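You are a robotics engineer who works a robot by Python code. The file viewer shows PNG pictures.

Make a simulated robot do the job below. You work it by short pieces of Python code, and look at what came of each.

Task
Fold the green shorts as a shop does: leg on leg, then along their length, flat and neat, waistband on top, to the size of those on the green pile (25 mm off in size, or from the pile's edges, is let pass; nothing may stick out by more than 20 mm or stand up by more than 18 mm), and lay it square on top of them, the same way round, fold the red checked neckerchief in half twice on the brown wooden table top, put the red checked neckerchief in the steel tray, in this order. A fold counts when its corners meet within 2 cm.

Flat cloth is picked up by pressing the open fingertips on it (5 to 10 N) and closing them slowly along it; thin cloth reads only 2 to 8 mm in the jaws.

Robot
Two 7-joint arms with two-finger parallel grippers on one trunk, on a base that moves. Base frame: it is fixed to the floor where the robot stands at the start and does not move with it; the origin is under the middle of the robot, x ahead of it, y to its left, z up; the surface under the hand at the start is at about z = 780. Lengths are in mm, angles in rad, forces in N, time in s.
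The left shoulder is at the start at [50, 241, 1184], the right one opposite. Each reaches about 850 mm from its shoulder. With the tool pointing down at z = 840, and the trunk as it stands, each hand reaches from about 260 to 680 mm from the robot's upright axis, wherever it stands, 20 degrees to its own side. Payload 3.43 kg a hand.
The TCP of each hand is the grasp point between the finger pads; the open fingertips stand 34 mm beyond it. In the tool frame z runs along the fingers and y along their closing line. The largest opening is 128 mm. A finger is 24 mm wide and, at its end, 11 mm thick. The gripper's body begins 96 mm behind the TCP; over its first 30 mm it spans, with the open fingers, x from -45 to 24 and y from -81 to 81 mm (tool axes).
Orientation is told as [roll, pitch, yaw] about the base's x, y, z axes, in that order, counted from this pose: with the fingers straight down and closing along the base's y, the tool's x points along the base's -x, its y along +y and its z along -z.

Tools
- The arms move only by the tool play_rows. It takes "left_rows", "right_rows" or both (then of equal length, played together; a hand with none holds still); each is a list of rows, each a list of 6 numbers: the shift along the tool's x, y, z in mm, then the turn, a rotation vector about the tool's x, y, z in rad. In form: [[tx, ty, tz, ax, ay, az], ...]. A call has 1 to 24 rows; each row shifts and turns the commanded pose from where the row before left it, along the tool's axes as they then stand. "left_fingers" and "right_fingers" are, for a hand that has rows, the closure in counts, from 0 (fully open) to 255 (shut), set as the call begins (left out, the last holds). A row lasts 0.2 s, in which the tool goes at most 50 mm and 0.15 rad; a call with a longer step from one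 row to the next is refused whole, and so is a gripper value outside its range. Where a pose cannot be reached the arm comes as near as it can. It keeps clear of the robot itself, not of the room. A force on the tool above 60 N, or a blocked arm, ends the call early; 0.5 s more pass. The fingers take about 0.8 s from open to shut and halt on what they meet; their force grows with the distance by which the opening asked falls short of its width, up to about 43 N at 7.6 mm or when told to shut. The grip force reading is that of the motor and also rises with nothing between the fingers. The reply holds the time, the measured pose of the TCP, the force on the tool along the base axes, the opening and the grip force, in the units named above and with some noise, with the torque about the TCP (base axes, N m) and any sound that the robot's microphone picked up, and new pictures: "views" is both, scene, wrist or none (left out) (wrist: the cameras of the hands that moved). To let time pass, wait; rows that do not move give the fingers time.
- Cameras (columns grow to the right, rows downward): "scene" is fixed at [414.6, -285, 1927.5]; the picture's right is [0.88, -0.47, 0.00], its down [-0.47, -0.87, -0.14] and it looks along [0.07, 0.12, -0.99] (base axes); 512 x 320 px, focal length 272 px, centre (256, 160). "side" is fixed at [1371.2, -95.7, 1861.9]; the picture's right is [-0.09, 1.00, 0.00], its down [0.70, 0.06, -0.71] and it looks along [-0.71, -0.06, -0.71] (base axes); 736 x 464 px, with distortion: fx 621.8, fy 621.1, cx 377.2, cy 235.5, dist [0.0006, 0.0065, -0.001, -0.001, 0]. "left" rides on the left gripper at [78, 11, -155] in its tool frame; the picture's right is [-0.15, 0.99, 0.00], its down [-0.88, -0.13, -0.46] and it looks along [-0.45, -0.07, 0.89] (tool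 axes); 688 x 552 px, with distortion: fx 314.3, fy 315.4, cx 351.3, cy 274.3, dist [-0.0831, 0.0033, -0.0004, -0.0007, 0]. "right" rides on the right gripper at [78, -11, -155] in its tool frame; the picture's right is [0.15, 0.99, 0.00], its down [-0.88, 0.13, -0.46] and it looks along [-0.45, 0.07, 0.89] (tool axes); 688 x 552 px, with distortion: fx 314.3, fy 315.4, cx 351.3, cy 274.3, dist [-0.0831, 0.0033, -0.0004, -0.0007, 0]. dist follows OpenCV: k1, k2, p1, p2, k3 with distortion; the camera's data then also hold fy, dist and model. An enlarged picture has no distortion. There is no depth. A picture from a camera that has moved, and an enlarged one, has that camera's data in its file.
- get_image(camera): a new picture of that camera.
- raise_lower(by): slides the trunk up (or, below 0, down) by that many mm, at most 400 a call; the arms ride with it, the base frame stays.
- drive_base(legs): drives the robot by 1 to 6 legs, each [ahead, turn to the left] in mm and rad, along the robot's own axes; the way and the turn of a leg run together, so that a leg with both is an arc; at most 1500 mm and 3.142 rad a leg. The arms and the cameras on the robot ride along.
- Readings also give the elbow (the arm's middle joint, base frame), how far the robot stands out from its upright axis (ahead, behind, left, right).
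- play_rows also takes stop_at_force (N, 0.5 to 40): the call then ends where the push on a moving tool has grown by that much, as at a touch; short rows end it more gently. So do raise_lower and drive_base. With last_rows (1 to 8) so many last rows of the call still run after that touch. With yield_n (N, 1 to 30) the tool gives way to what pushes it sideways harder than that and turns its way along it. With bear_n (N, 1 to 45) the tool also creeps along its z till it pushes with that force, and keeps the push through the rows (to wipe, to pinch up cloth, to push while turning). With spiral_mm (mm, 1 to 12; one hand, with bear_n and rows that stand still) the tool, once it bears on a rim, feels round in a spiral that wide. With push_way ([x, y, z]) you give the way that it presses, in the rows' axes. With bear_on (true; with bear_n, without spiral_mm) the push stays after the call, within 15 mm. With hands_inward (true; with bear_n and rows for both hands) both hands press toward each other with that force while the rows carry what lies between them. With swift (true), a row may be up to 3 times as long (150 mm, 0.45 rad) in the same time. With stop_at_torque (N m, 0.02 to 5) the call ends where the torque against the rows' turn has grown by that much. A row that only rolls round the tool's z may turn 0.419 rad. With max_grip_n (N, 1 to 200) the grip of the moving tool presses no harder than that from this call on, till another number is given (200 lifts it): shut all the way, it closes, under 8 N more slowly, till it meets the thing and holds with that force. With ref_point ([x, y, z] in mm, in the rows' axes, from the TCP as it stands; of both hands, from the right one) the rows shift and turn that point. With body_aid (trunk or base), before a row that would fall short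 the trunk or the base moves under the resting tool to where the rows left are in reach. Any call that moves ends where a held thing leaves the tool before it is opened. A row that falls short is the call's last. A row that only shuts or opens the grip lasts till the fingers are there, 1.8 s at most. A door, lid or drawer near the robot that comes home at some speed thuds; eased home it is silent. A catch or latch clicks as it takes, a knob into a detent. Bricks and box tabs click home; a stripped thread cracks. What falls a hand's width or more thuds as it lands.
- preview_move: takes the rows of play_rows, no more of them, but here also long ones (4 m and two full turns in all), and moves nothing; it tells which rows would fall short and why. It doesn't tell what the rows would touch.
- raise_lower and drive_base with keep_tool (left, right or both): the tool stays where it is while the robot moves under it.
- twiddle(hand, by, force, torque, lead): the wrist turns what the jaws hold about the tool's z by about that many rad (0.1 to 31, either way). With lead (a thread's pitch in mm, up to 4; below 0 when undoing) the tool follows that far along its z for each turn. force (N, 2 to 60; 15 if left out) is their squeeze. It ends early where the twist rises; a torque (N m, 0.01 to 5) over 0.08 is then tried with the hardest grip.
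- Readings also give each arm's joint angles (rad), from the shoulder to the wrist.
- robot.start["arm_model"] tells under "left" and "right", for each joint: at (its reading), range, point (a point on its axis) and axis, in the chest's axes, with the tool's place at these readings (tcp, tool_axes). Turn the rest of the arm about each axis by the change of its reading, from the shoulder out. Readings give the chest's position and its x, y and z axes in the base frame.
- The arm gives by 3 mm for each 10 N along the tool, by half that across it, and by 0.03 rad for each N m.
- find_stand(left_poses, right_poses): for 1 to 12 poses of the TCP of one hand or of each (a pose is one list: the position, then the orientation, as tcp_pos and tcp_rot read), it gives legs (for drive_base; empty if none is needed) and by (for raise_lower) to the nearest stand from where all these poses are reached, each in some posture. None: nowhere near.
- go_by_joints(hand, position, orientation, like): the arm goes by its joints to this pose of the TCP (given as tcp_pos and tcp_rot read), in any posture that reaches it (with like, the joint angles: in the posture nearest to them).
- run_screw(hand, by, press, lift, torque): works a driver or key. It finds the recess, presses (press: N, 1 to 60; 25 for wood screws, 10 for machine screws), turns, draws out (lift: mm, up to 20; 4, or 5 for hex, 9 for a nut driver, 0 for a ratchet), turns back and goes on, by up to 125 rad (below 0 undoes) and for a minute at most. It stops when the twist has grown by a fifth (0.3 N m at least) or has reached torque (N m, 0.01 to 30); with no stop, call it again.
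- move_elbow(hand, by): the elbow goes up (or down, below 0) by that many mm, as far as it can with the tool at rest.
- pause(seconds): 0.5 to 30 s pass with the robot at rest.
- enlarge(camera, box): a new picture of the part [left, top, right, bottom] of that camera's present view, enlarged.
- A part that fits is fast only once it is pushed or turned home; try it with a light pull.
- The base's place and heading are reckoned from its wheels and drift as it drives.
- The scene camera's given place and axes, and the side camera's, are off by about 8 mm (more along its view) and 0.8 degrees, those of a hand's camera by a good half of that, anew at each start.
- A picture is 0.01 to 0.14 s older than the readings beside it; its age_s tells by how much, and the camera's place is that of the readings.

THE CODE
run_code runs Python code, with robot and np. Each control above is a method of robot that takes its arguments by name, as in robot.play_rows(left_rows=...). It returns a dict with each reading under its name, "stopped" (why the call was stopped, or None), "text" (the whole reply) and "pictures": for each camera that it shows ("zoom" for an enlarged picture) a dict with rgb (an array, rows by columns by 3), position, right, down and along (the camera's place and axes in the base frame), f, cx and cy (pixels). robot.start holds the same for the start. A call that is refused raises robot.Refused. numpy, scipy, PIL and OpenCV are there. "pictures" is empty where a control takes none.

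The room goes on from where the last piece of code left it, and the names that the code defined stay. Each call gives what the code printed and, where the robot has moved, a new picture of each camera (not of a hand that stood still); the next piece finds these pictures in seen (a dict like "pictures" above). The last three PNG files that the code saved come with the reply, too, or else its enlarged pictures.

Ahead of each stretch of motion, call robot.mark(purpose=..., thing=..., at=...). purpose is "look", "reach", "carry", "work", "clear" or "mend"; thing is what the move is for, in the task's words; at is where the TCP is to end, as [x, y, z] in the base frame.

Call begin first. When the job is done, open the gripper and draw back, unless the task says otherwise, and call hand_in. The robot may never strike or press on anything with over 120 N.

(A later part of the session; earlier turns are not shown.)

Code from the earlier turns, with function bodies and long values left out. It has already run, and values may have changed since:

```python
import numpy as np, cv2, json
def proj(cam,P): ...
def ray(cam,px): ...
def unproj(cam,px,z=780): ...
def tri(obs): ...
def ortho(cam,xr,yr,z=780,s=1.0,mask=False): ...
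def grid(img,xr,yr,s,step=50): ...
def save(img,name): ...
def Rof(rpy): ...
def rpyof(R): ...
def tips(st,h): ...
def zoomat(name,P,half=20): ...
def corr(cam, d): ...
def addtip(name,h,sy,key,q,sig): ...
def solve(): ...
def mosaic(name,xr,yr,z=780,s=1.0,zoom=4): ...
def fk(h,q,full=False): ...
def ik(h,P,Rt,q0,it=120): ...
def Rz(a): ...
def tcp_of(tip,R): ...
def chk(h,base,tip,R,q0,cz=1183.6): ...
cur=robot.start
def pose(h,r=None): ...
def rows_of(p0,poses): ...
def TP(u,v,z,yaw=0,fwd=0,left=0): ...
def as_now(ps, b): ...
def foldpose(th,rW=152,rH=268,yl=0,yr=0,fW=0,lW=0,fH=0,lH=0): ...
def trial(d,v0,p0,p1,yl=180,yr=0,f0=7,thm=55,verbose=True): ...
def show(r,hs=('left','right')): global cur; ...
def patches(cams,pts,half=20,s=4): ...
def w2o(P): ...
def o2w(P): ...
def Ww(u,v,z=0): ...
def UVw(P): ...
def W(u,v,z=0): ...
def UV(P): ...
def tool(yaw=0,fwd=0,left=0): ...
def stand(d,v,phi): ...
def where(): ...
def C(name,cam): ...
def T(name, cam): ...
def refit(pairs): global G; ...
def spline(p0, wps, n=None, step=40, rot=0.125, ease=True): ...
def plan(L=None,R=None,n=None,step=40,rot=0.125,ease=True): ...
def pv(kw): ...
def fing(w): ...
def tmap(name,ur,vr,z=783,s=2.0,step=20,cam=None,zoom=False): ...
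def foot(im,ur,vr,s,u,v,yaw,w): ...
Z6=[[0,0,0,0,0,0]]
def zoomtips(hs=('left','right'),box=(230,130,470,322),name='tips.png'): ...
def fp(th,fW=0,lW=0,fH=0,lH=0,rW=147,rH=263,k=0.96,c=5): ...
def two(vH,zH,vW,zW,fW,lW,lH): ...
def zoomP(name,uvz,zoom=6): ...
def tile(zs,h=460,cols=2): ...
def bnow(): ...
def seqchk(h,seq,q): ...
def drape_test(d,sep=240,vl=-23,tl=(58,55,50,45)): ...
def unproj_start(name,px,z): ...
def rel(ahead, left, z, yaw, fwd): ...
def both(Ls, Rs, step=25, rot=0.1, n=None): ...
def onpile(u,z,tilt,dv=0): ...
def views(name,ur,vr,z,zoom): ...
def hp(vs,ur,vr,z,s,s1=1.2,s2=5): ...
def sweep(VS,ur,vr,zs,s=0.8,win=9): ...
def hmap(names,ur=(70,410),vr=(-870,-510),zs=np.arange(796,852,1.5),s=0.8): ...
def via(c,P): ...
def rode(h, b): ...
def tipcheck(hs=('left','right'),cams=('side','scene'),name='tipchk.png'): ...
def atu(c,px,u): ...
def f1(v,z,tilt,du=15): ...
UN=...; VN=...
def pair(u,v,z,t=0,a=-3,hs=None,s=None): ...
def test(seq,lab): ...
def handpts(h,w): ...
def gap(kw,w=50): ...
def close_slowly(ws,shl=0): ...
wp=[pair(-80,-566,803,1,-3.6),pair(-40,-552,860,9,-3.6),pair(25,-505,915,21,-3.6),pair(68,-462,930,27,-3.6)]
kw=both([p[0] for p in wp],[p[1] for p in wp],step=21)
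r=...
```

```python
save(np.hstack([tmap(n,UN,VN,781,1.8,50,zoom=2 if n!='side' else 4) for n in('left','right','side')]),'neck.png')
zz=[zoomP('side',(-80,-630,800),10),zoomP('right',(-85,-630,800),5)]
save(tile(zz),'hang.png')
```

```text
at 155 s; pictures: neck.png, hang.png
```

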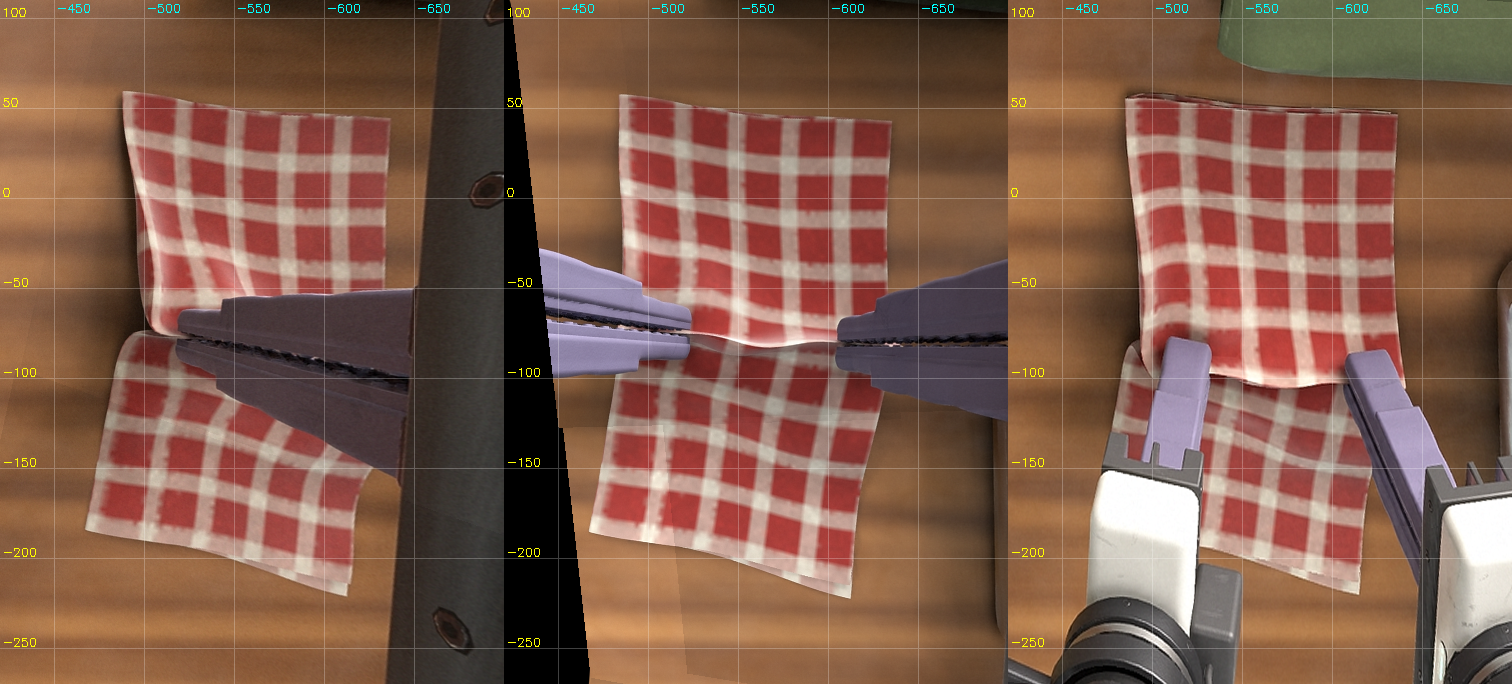

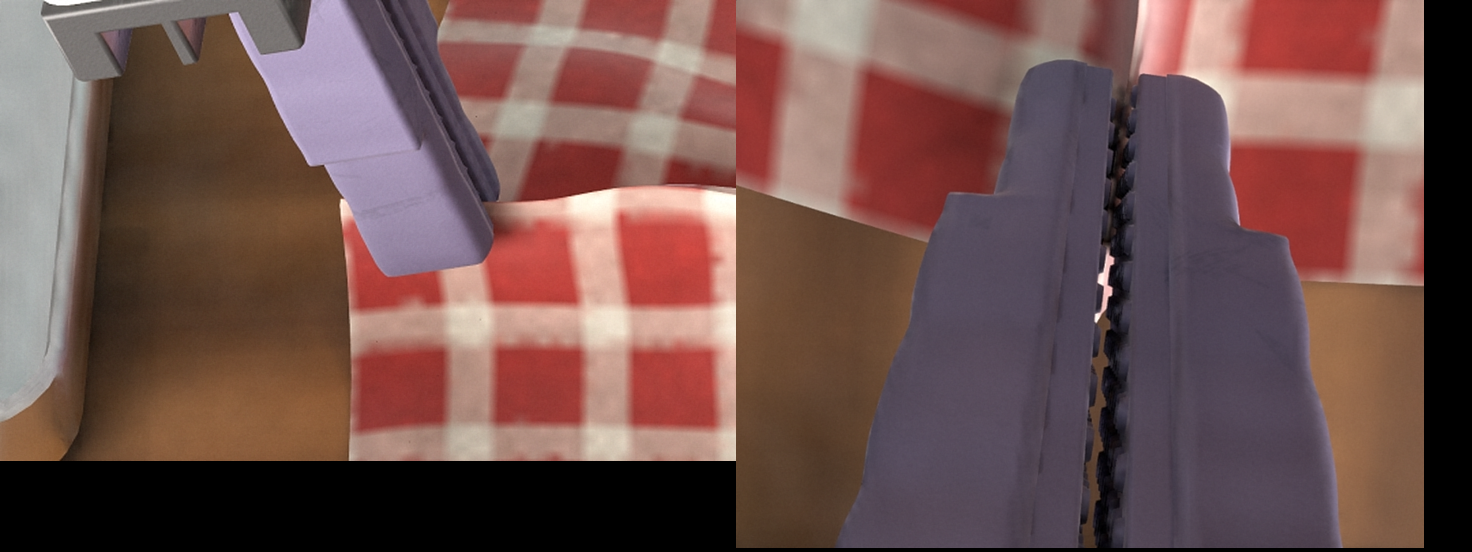

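```python
r=robot.play_rows(**{k:v[2:] for k,v in kw.items()}); show(r)
zz=[zoomP('side',(70,-460,860),5),zoomP('right',(70,-460,860),2),zoomP('left',(70,-460,860),2),zoomP('scene',(70,-460,860),7)]
save(tile(zz),'hang.png')
```

```text
t 158.0 stopped None base [199.0, -501.5, 0.837] chest z 1189.1
  left tip uvz [  70.8 -413.5  926.3] zaxis [ 0.43 -0.24 -0.87] F [-2.7 -2.1  0.9] w 2.2 g 43.6 q [ 1.3  -0.14 -1.16  0.93 -1.93  1.25  1.7 ]
  right tip uvz [  65.4 -508.8  924.3] zaxis [ 0.46  0.17 -0.87] F [ 1.3 -0.3 -2.2] w 1.8 g 43.2 q [ 1.66  0.9  -1.78  2.1  -2.11  1.43  0.42]
at 158 s; pictures: scene, right, left, side, hang.png
```

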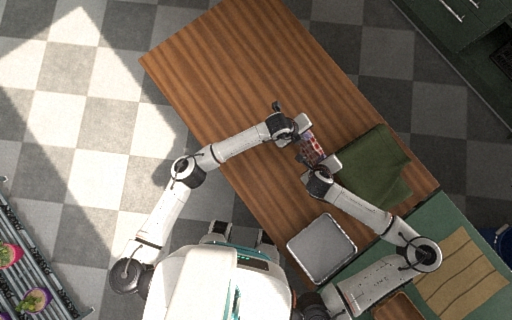

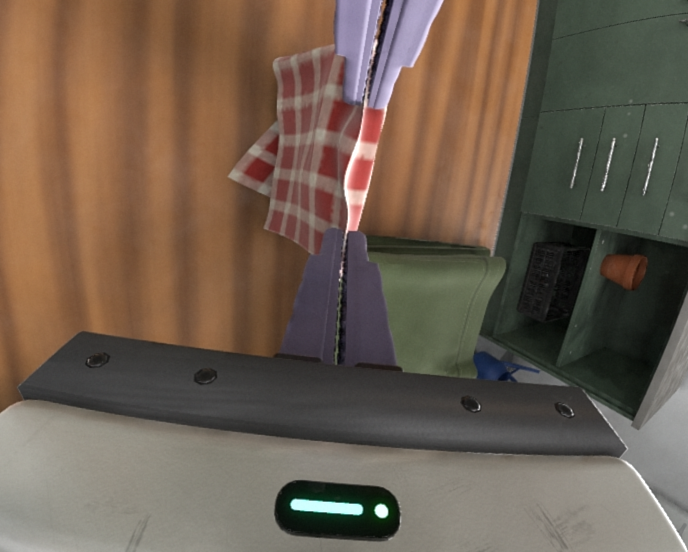

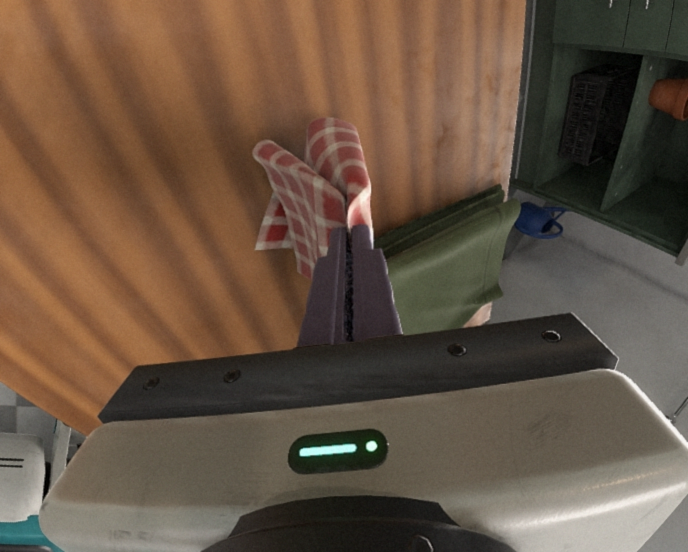

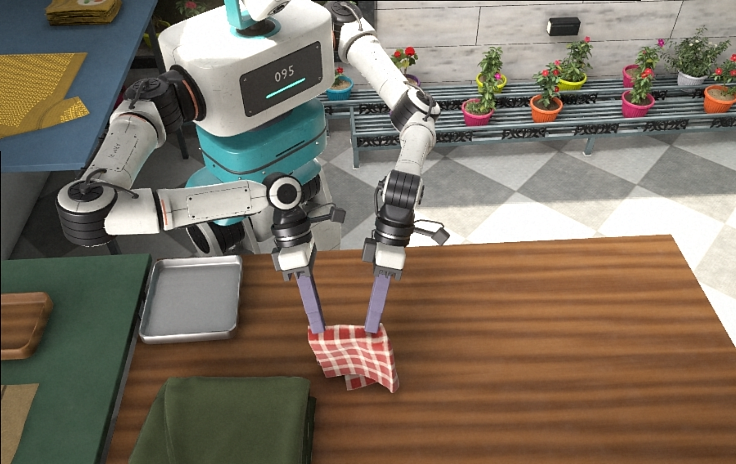

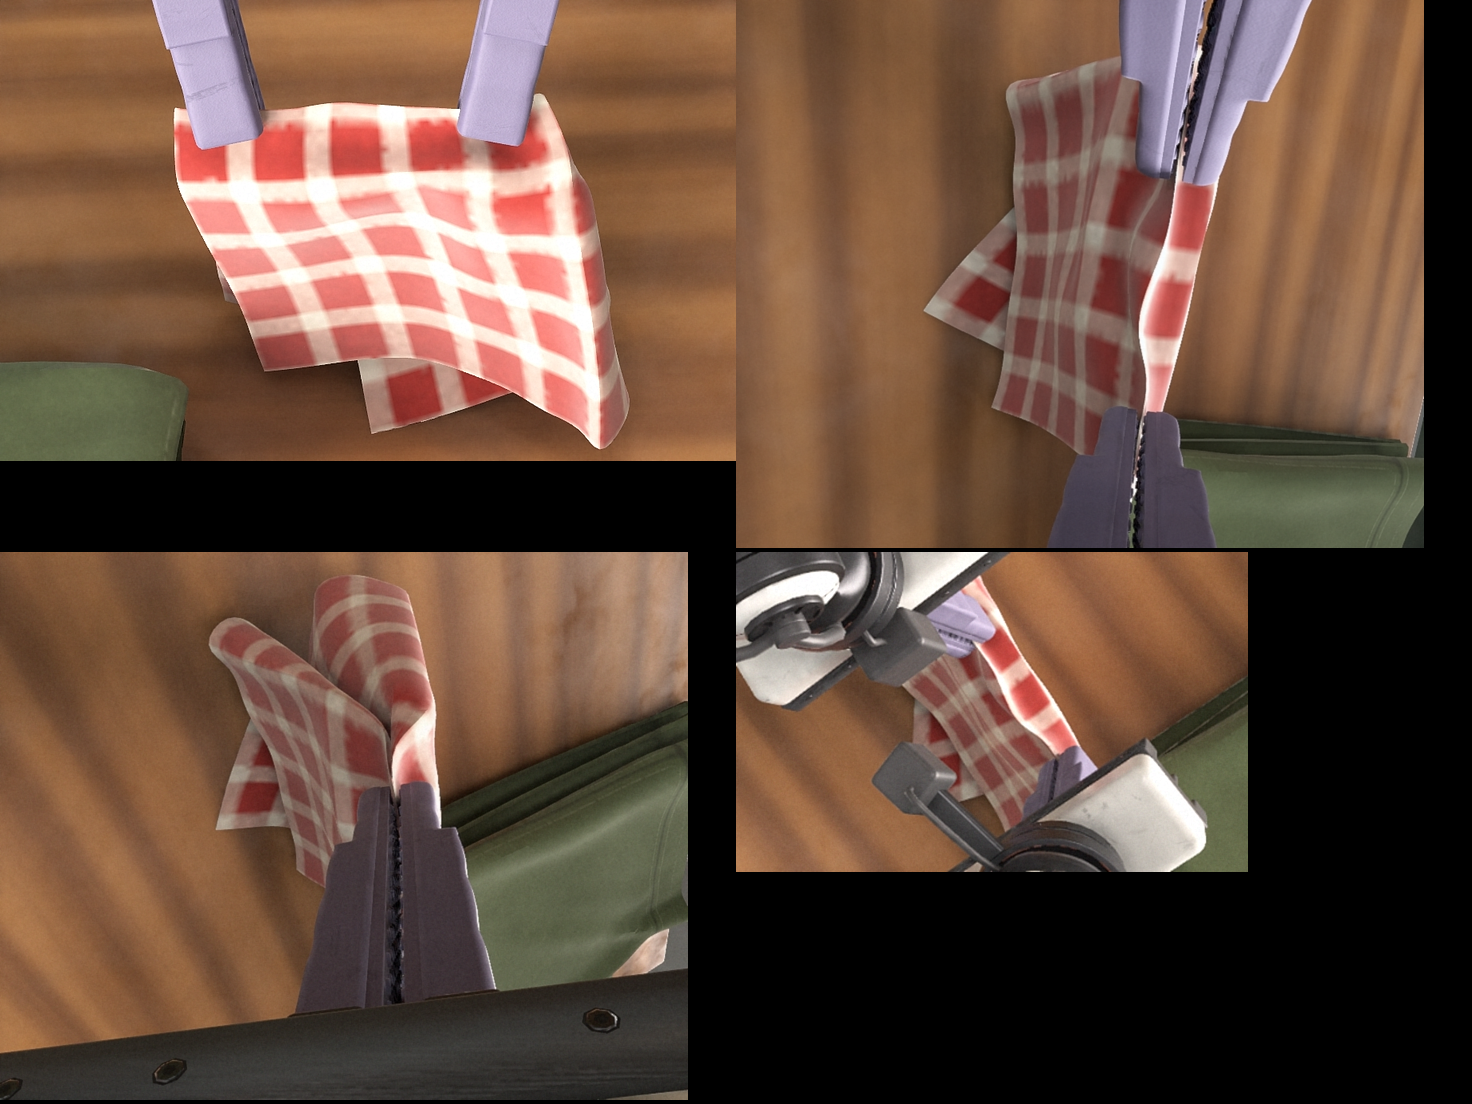

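```python
print('NL',tri([(zz[1],(189,311)),(zz[2],(217,277))]),unproj(zz[1],(189,311),780))
print('NR',tri([(zz[1],(257,408)),(zz[2],(297,321)),(zz[0],(227,300))]))
print('Mnear',tri([(zz[1],(274,92)),(zz[2],(215,85))]))
print('Mfar',tri([(zz[0],(600,447)),(zz[2],(350,25))]))
print('FL',unproj(zz[0],(372,433),780)); print('FR',[unproj(zz[0],(266,371),z) for z in(790,800,810)])
UN2=(-120,240);VN2=(-600,-280)
save(np.hstack([tmap(n,UN2,VN2,781,1.6,50,zoom=2 if n!='side' else 4) for n in('left','right','side')]),'neck.png')
```

```text
NL [  15.41 -474.11  780.63] [  14.64 -473.96  780.  ]
NR [  47.59 -521.12  788.55]
Mnear [  52.81 -373.76  794.13]
Mfar [ 127.1  -373.42  791.16]
FL [ 107.66 -464.02  780.  ]
FR [array([  83.31, -504.83,  790.  ]), array([  89.6 , -504.28,  800.  ]), array([  95.9 , -503.73,  810.  ])]
at 158 s; pictures: neck.png
```

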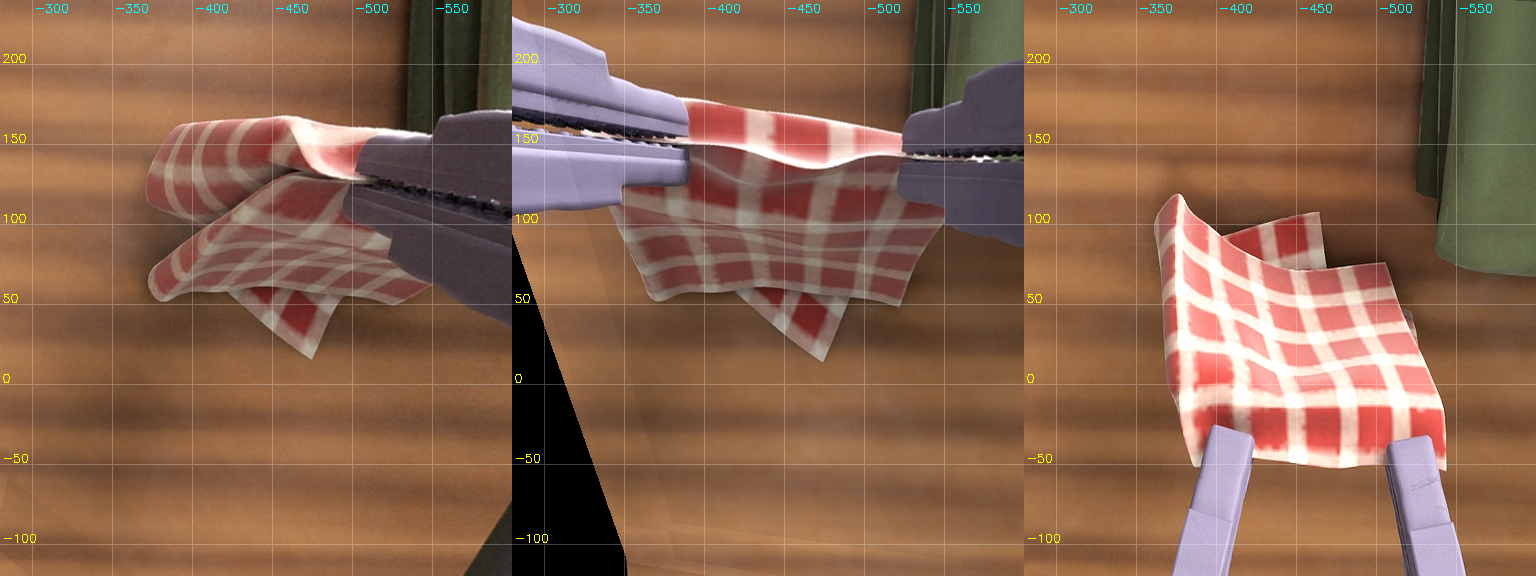

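```python
print(cur.keys())
zs=[zoomP('side',(70,-460,830),4),zoomP('scene',(70,-460,830),4)]
ims=[robot.get_image(camera=h)['pictures'][h] for h in('left','right')]
save(tile(zs+ims),'now.png')
save(robot.get_image(camera='side')['pictures']['side']['rgb'],'side.png')
```

```text
dict_keys(['stopped', 'text', 'time', 'left_tcp_pos', 'left_tcp_rot', 'left_ft_force', 'left_torque', 'left_width', 'left_gripper_force', 'left_joint angles', 'left_elbow', 'right_tcp_pos', 'right_tcp_rot', 'right_ft_force', 'right_torque', 'right_width', 'right_gripper_force', 'right_joint angles', 'right_elbow', "left joints allow a turn about the tool's z of", "right joints allow a turn about the tool's z of", 'trunk travel left (down, up)', 'robot x, y, heading', 'stands out', 'chest position', 'chest axes', 'pictures'])
at 158 s; pictures: now.png, side.png
```

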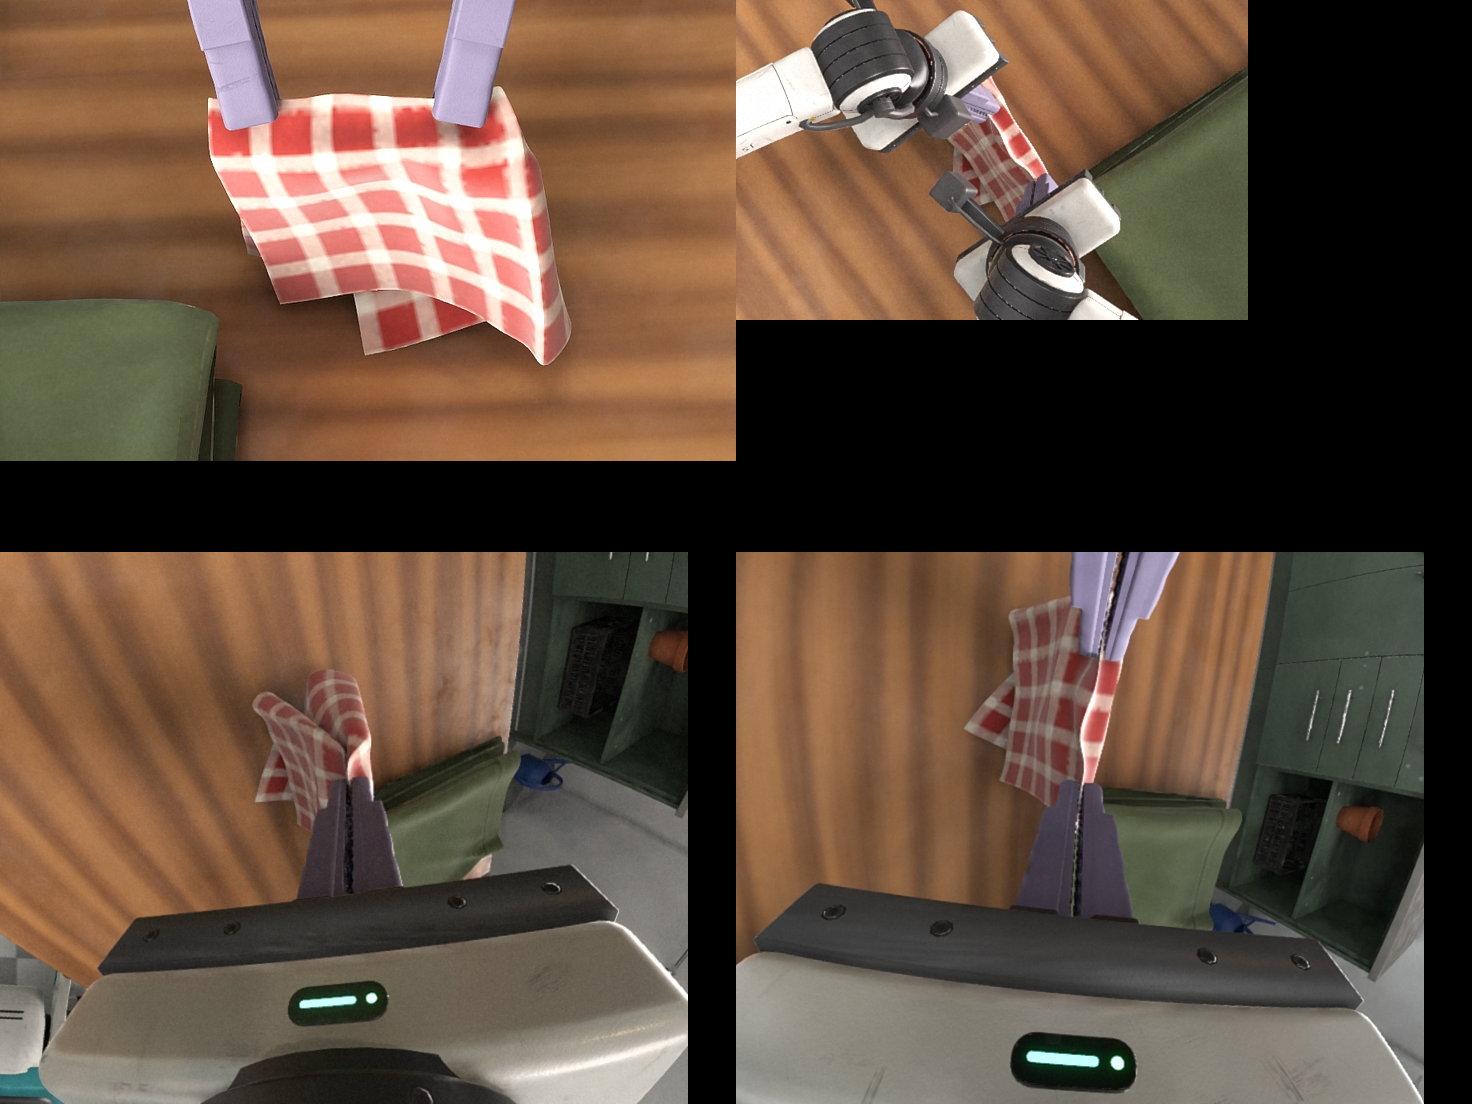

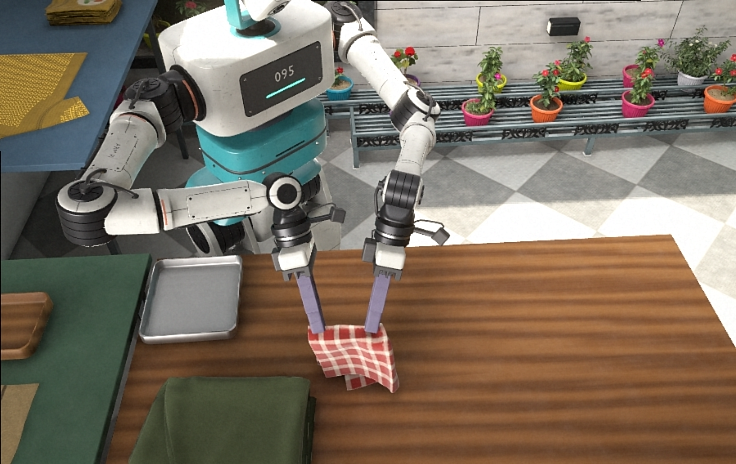

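```python
A=pair(69,-438,917,t=27,a=-3.6); B=pair(70,-415,882,t=27,a=-3.6)
kw=both([A[0],B[0]],[A[1],B[1]],step=12)
ok=pv(kw); print(gap(kw,2))
if ok:
    robot.mark(purpose='mend',thing='red checked neckerchief',at=[float(x) for x in B[0][0]])
    r=robot.play_rows(**kw); show(r)
    zs=[zoomP('side',(70,-440,820),4),zoomP('scene',(70,-440,810),4)]
    ims=[robot.enlarge(camera=h,box=[170,20,520,300])['pictures']['zoom'] for h in('left','right')]
    save(tile(zs+ims),'now.png')
```

```text
preview 7 rows 11.6 0.002 every row is in reach
[24. 24. 23. 23. 23. 23. 23.]
t 160.1 stopped None base [199.0, -501.5, 0.837] chest z 1189.1
  left tip uvz [  72.1 -367.7  880.8] zaxis [ 0.43 -0.24 -0.87] F [ 0.3  0.5 -1.4] w 2.2 g 43.1 q [ 1.25 -0.11 -1.16  0.81 -1.91  1.18  1.54]
  right tip uvz [  66.5 -461.3  881.5] zaxis [ 0.46  0.17 -0.87] F [ 0.8 -0.5  0.3] w 1.8 g 43.3 q [ 1.56  0.73 -1.8   1.92 -2.18  1.37  0.47]
at 160 s; pictures: scene, right, left, side, now.png
```

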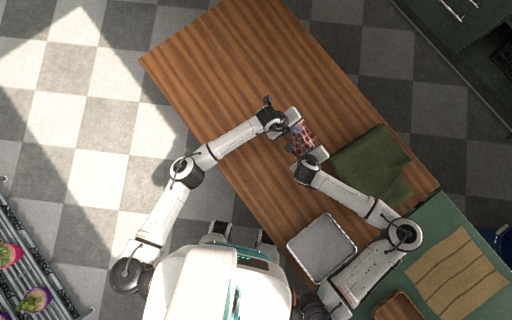

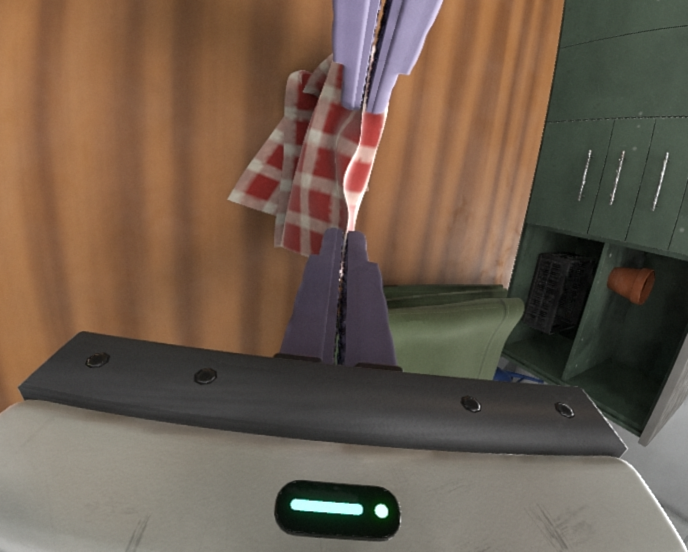

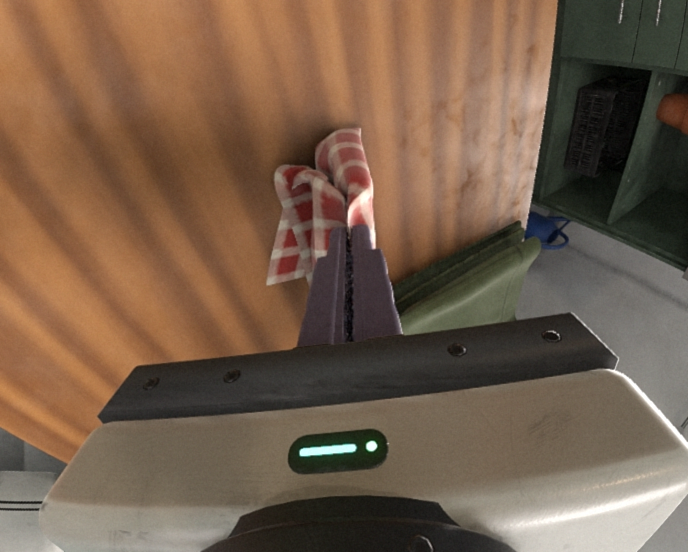

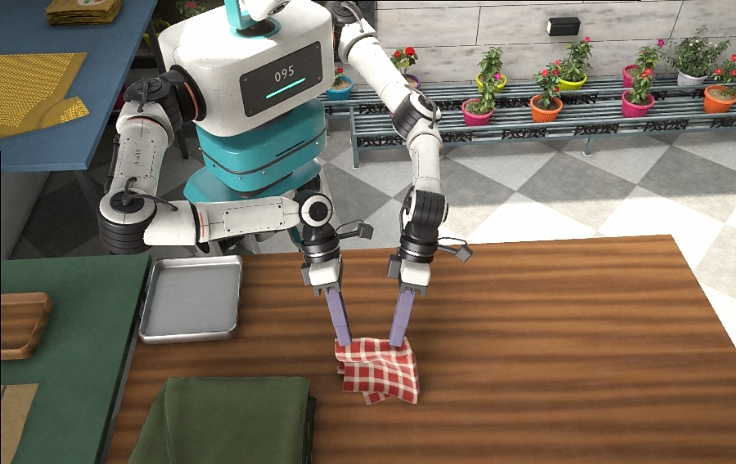

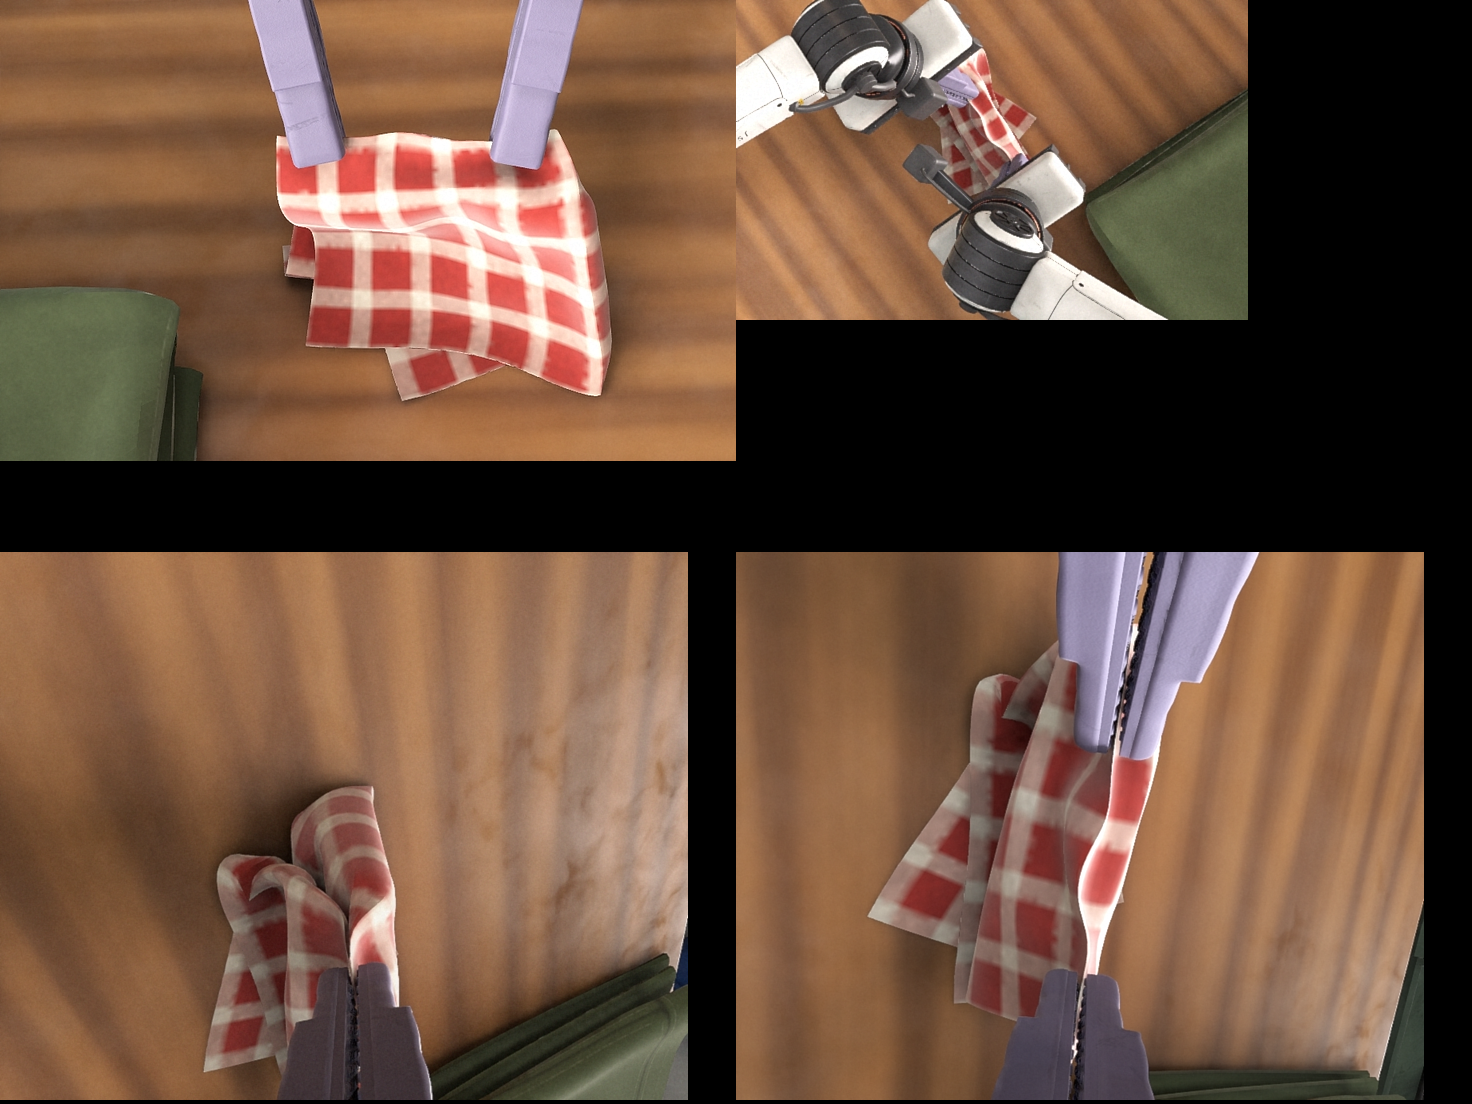

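```python
zL=T('left',ims[0]); zR=T('right',ims[1])
for n,px in dict(FR=(306,346),NR=(285,275),FL=(402,400),Mf=(602,395)).items(): print(n,'side',unproj(zs[0],px,781).round(0))
for n,px in dict(NL=(868-736,916-552),NR=(955-736,1002-552),Mn=(975-736,680-552)).items(): print(n,'right',unproj(zR,px,781).round(0))
print('NR tri',tri([(zs[0],(285,275)),(zR,(955-736,1002-552))]).round(0))
print('NL tri',tri([(zL,(204,1071-552)),(zR,(868-736,916-552))]).round(0))
print('Mf tri',tri([(zL,(372,786-552)),(zs[0],(602,395))]).round(0))
print(where())
```

```text
FR side [ 109. -474.  781.]
NR side [  68. -483.  781.]
FL side [ 142. -428.  781.]
Mf side [ 145. -331.  781.]
NL right [   9. -443.  781.]
NR right [  49. -483.  781.]
Mn right [  55. -340.  781.]
NR tri [  55. -486.  762.]
NL tri [  10. -443.  781.]
Mf tri [ 145. -332.  782.]
[ 209.15 -658.24   40.46]
at 160 s; pictures: none, as the robot has not moved
```

```python
A=pair(69,-372,866,t=27,a=-3.6); B=pair(70,-345,812,t=27,a=-3.6)
kw=both([A[0],B[0]],[A[1],B[1]],step=16)
ok=pv(kw); print(gap(kw,2))
if ok:
    robot.mark(purpose='mend',thing='red checked neckerchief',at=[float(x) for x in B[0][0]])
    r=robot.play_rows(**kw); show(r)
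    zs=[zoomP('side',(70,-410,800),4),zoomP('scene',(70,-430,790),4)]
    ims=[robot.enlarge(camera=h,box=[170,60,520,340])['pictures']['zoom'] for h in('left','right')]
    save(tile(zs+ims),'now.png')
```

```text
preview 8 rows 15.7 0.002 every row is in reach
[23. 23. 23. 23. 23. 23. 23. 23.]
t 162.6 stopped None base [199.0, -501.5, 0.837] chest z 1189.1
  left tip uvz [  72.5 -299.8  812.6] zaxis [ 0.42 -0.25 -0.87] F [-0.7 -0.5  0. ] w 2.2 g 43.7 q [ 1.28 -0.28 -1.04  0.16 -1.81  1.05  1.03]
  right tip uvz [  67.6 -391.7  812. ] zaxis [ 0.46  0.17 -0.87] F [-0.2  0.8 -0.7] w 1.8 g 42.9 q [ 1.43  0.48 -1.84  1.59 -2.25  1.25  0.49]
at 163 s; pictures: scene, right, left, side, now.png
```

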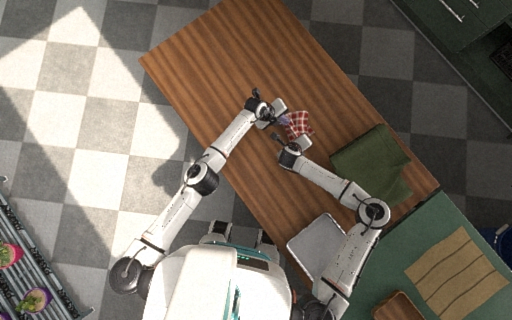

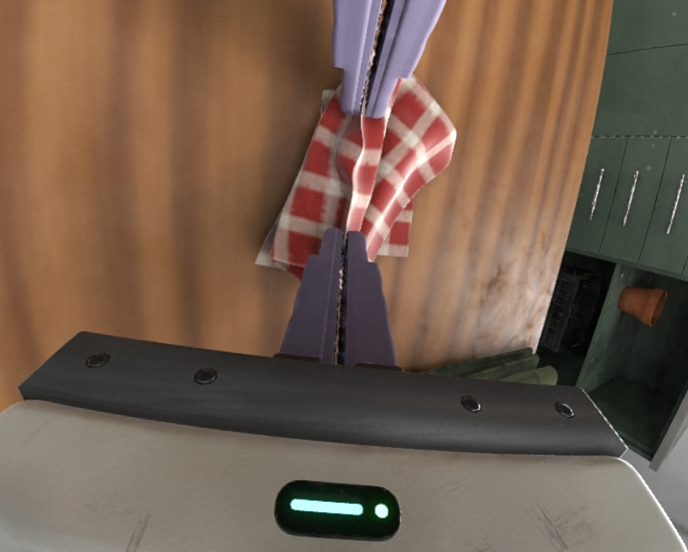

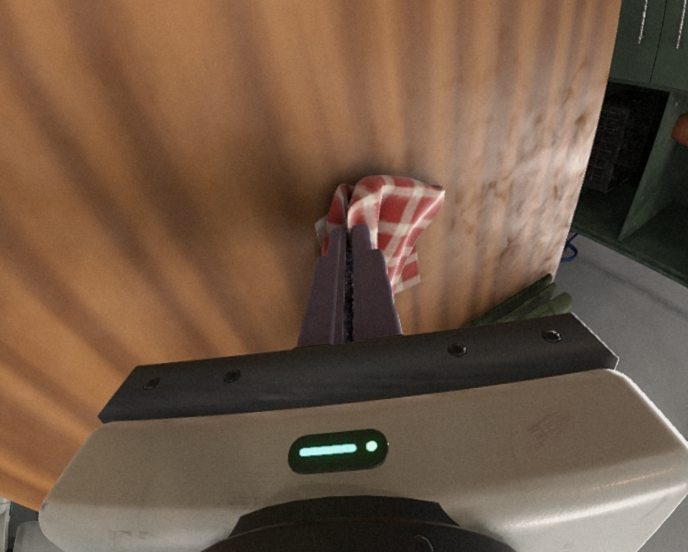

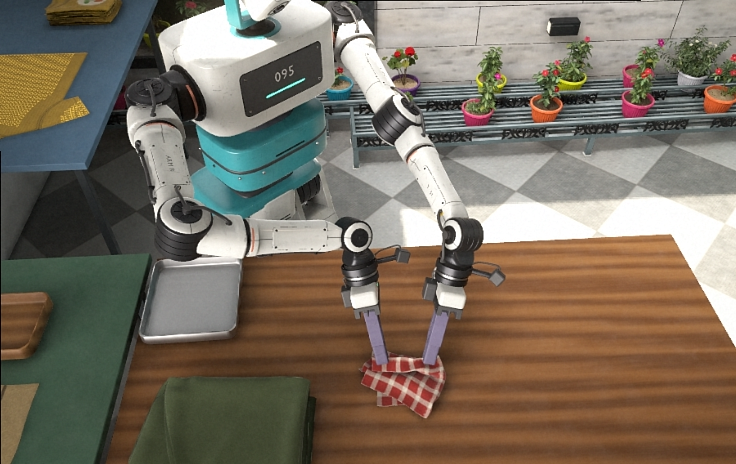

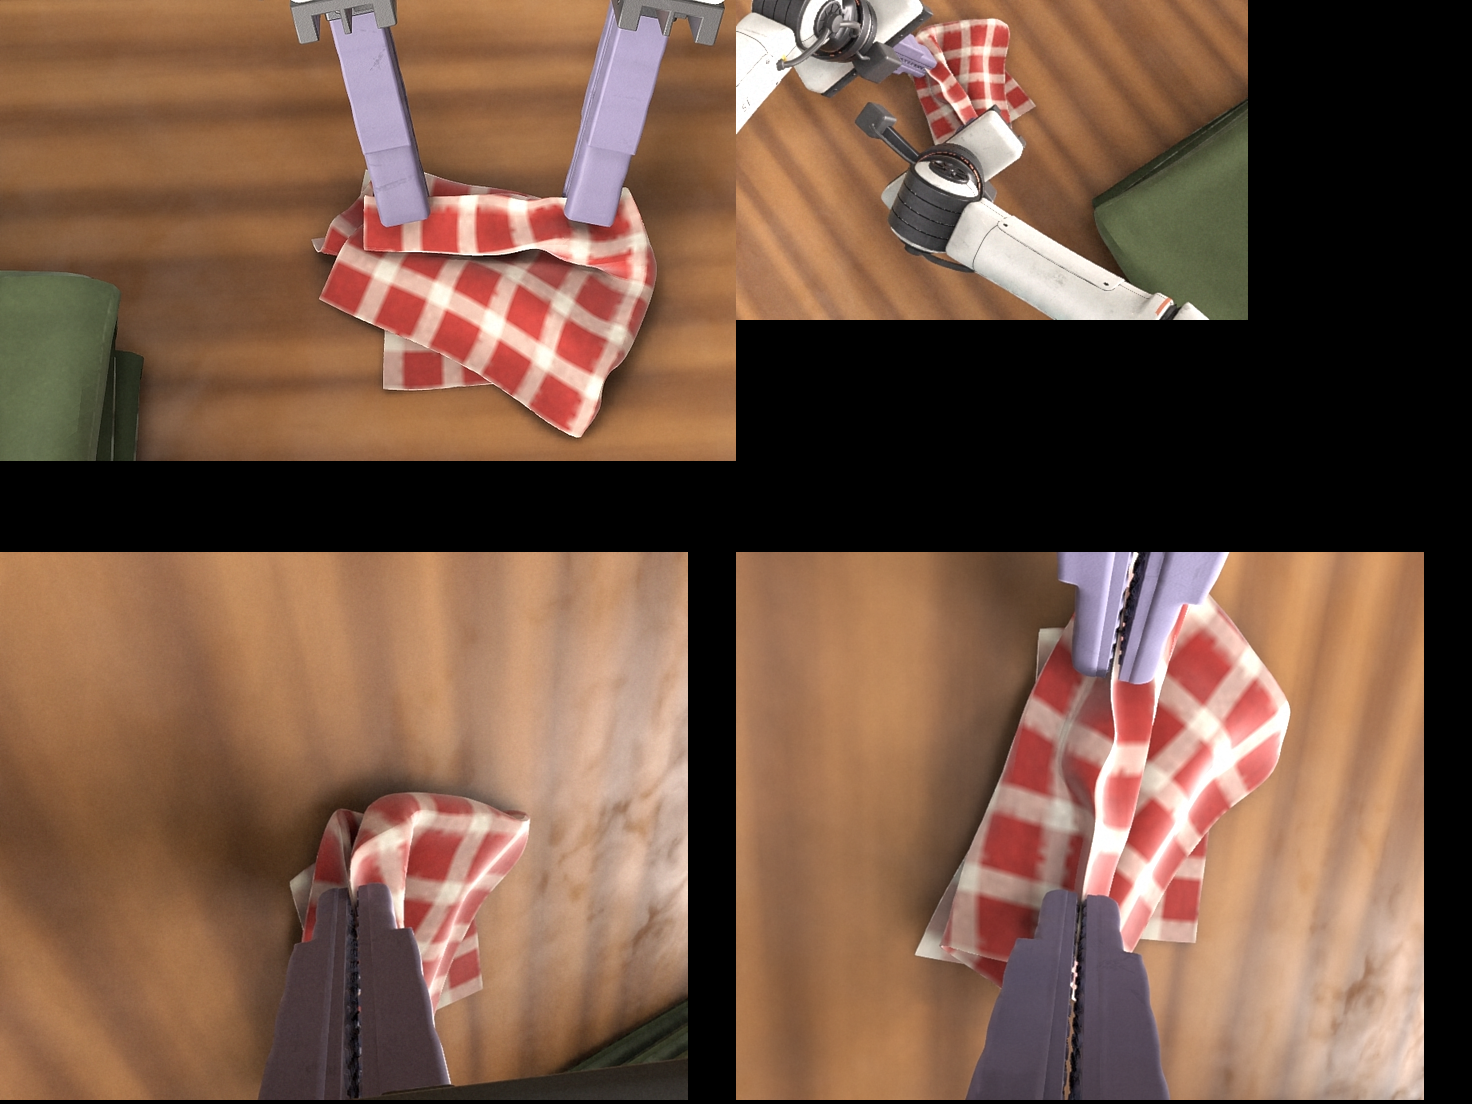

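```python
z1=zoomP('side',(60,-410,790),9)
for n,px in dict(FR=(320,298),NR=(314,242),FL=(384,388),Mf=(580,436),NL=(366,175)).items(): print(n,'side',unproj(zs[0],px,782).round(0))
zL=T('left',ims[0]); zR=T('right',ims[1])
for n,px in dict(NL=(916-736,956-552),Mn=(1040-736,629-552),FL=(1196-736,941-552),bulge=(943-736,948-552)).items(): print(n,'right',unproj(zR,px,782).round(0))
save(cv2.resize(z1['rgb'],None,fx=1.6,fy=1.6,interpolation=cv2.INTER_CUBIC),'z1.png')
```

```text
FR side [  94. -437.  782.]
NR side [  61. -438.  782.]
FL side [ 146. -408.  782.]
Mf side [ 177. -316.  782.]
NL side [  23. -410.  782.]
NL right [  18. -408.  782.]
Mn right [  59. -296.  782.]
FL right [ 145. -407.  782.]
bulge right [  28. -406.  782.]
at 163 s; pictures: z1.png
```

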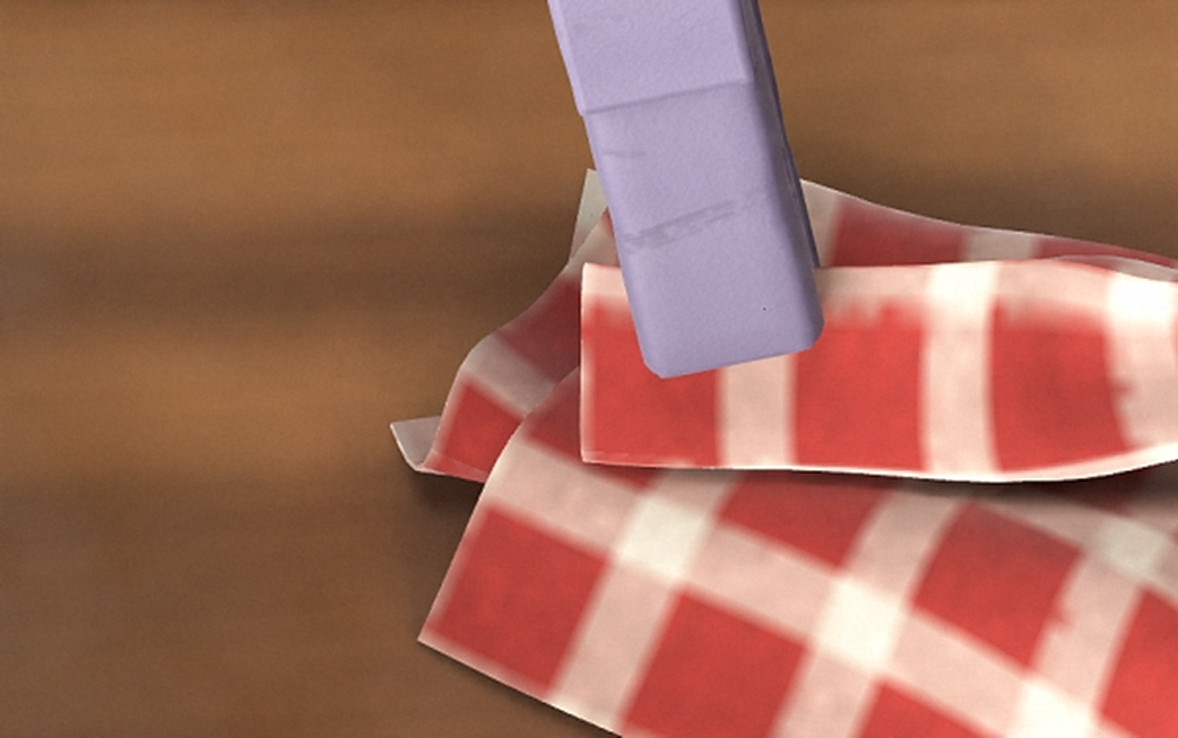

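```python
B=pair(14,-358,806,t=27,a=-3.6)
kw=both([B[0]],[B[1]],step=16)
ok=pv(kw); print(gap(kw,2))
if ok:
    robot.mark(purpose='mend',thing='red checked neckerchief',at=[float(x) for x in B[0][0]])
    r=robot.play_rows(**kw); show(r)
    zs=[zoomP('side',(70,-390,790),5),zoomP('scene',(70,-400,790),5)]
    ims=[robot.enlarge(camera=h,box=[200,80,550,360])['pictures']['zoom'] for h in('left','right')]
    save(tile(zs+ims),'now.png')
```

```text
preview 5 rows 14.4 0.001 every row is in reach
[23. 23. 23. 23. 23.]
t 164.1 stopped None base [199.0, -501.5, 0.837] chest z 1188.7
  left tip uvz [  17.6 -311.   805.9] zaxis [ 0.43 -0.25 -0.87] F [-0.4 -2.  -0.1] w 2.2 g 42.8 q [ 1.09  0.11 -1.17  0.97 -1.91  1.1   1.45]
  right tip uvz [  11.5 -404.4  806.8] zaxis [ 0.46  0.17 -0.87] F [ 2.6  0.4 -2.8] w 1.8 g 42.2 q [ 1.41  0.46 -1.85  1.75 -2.3   1.36  0.64]
at 164 s; pictures: scene, right, left, side, now.png
```

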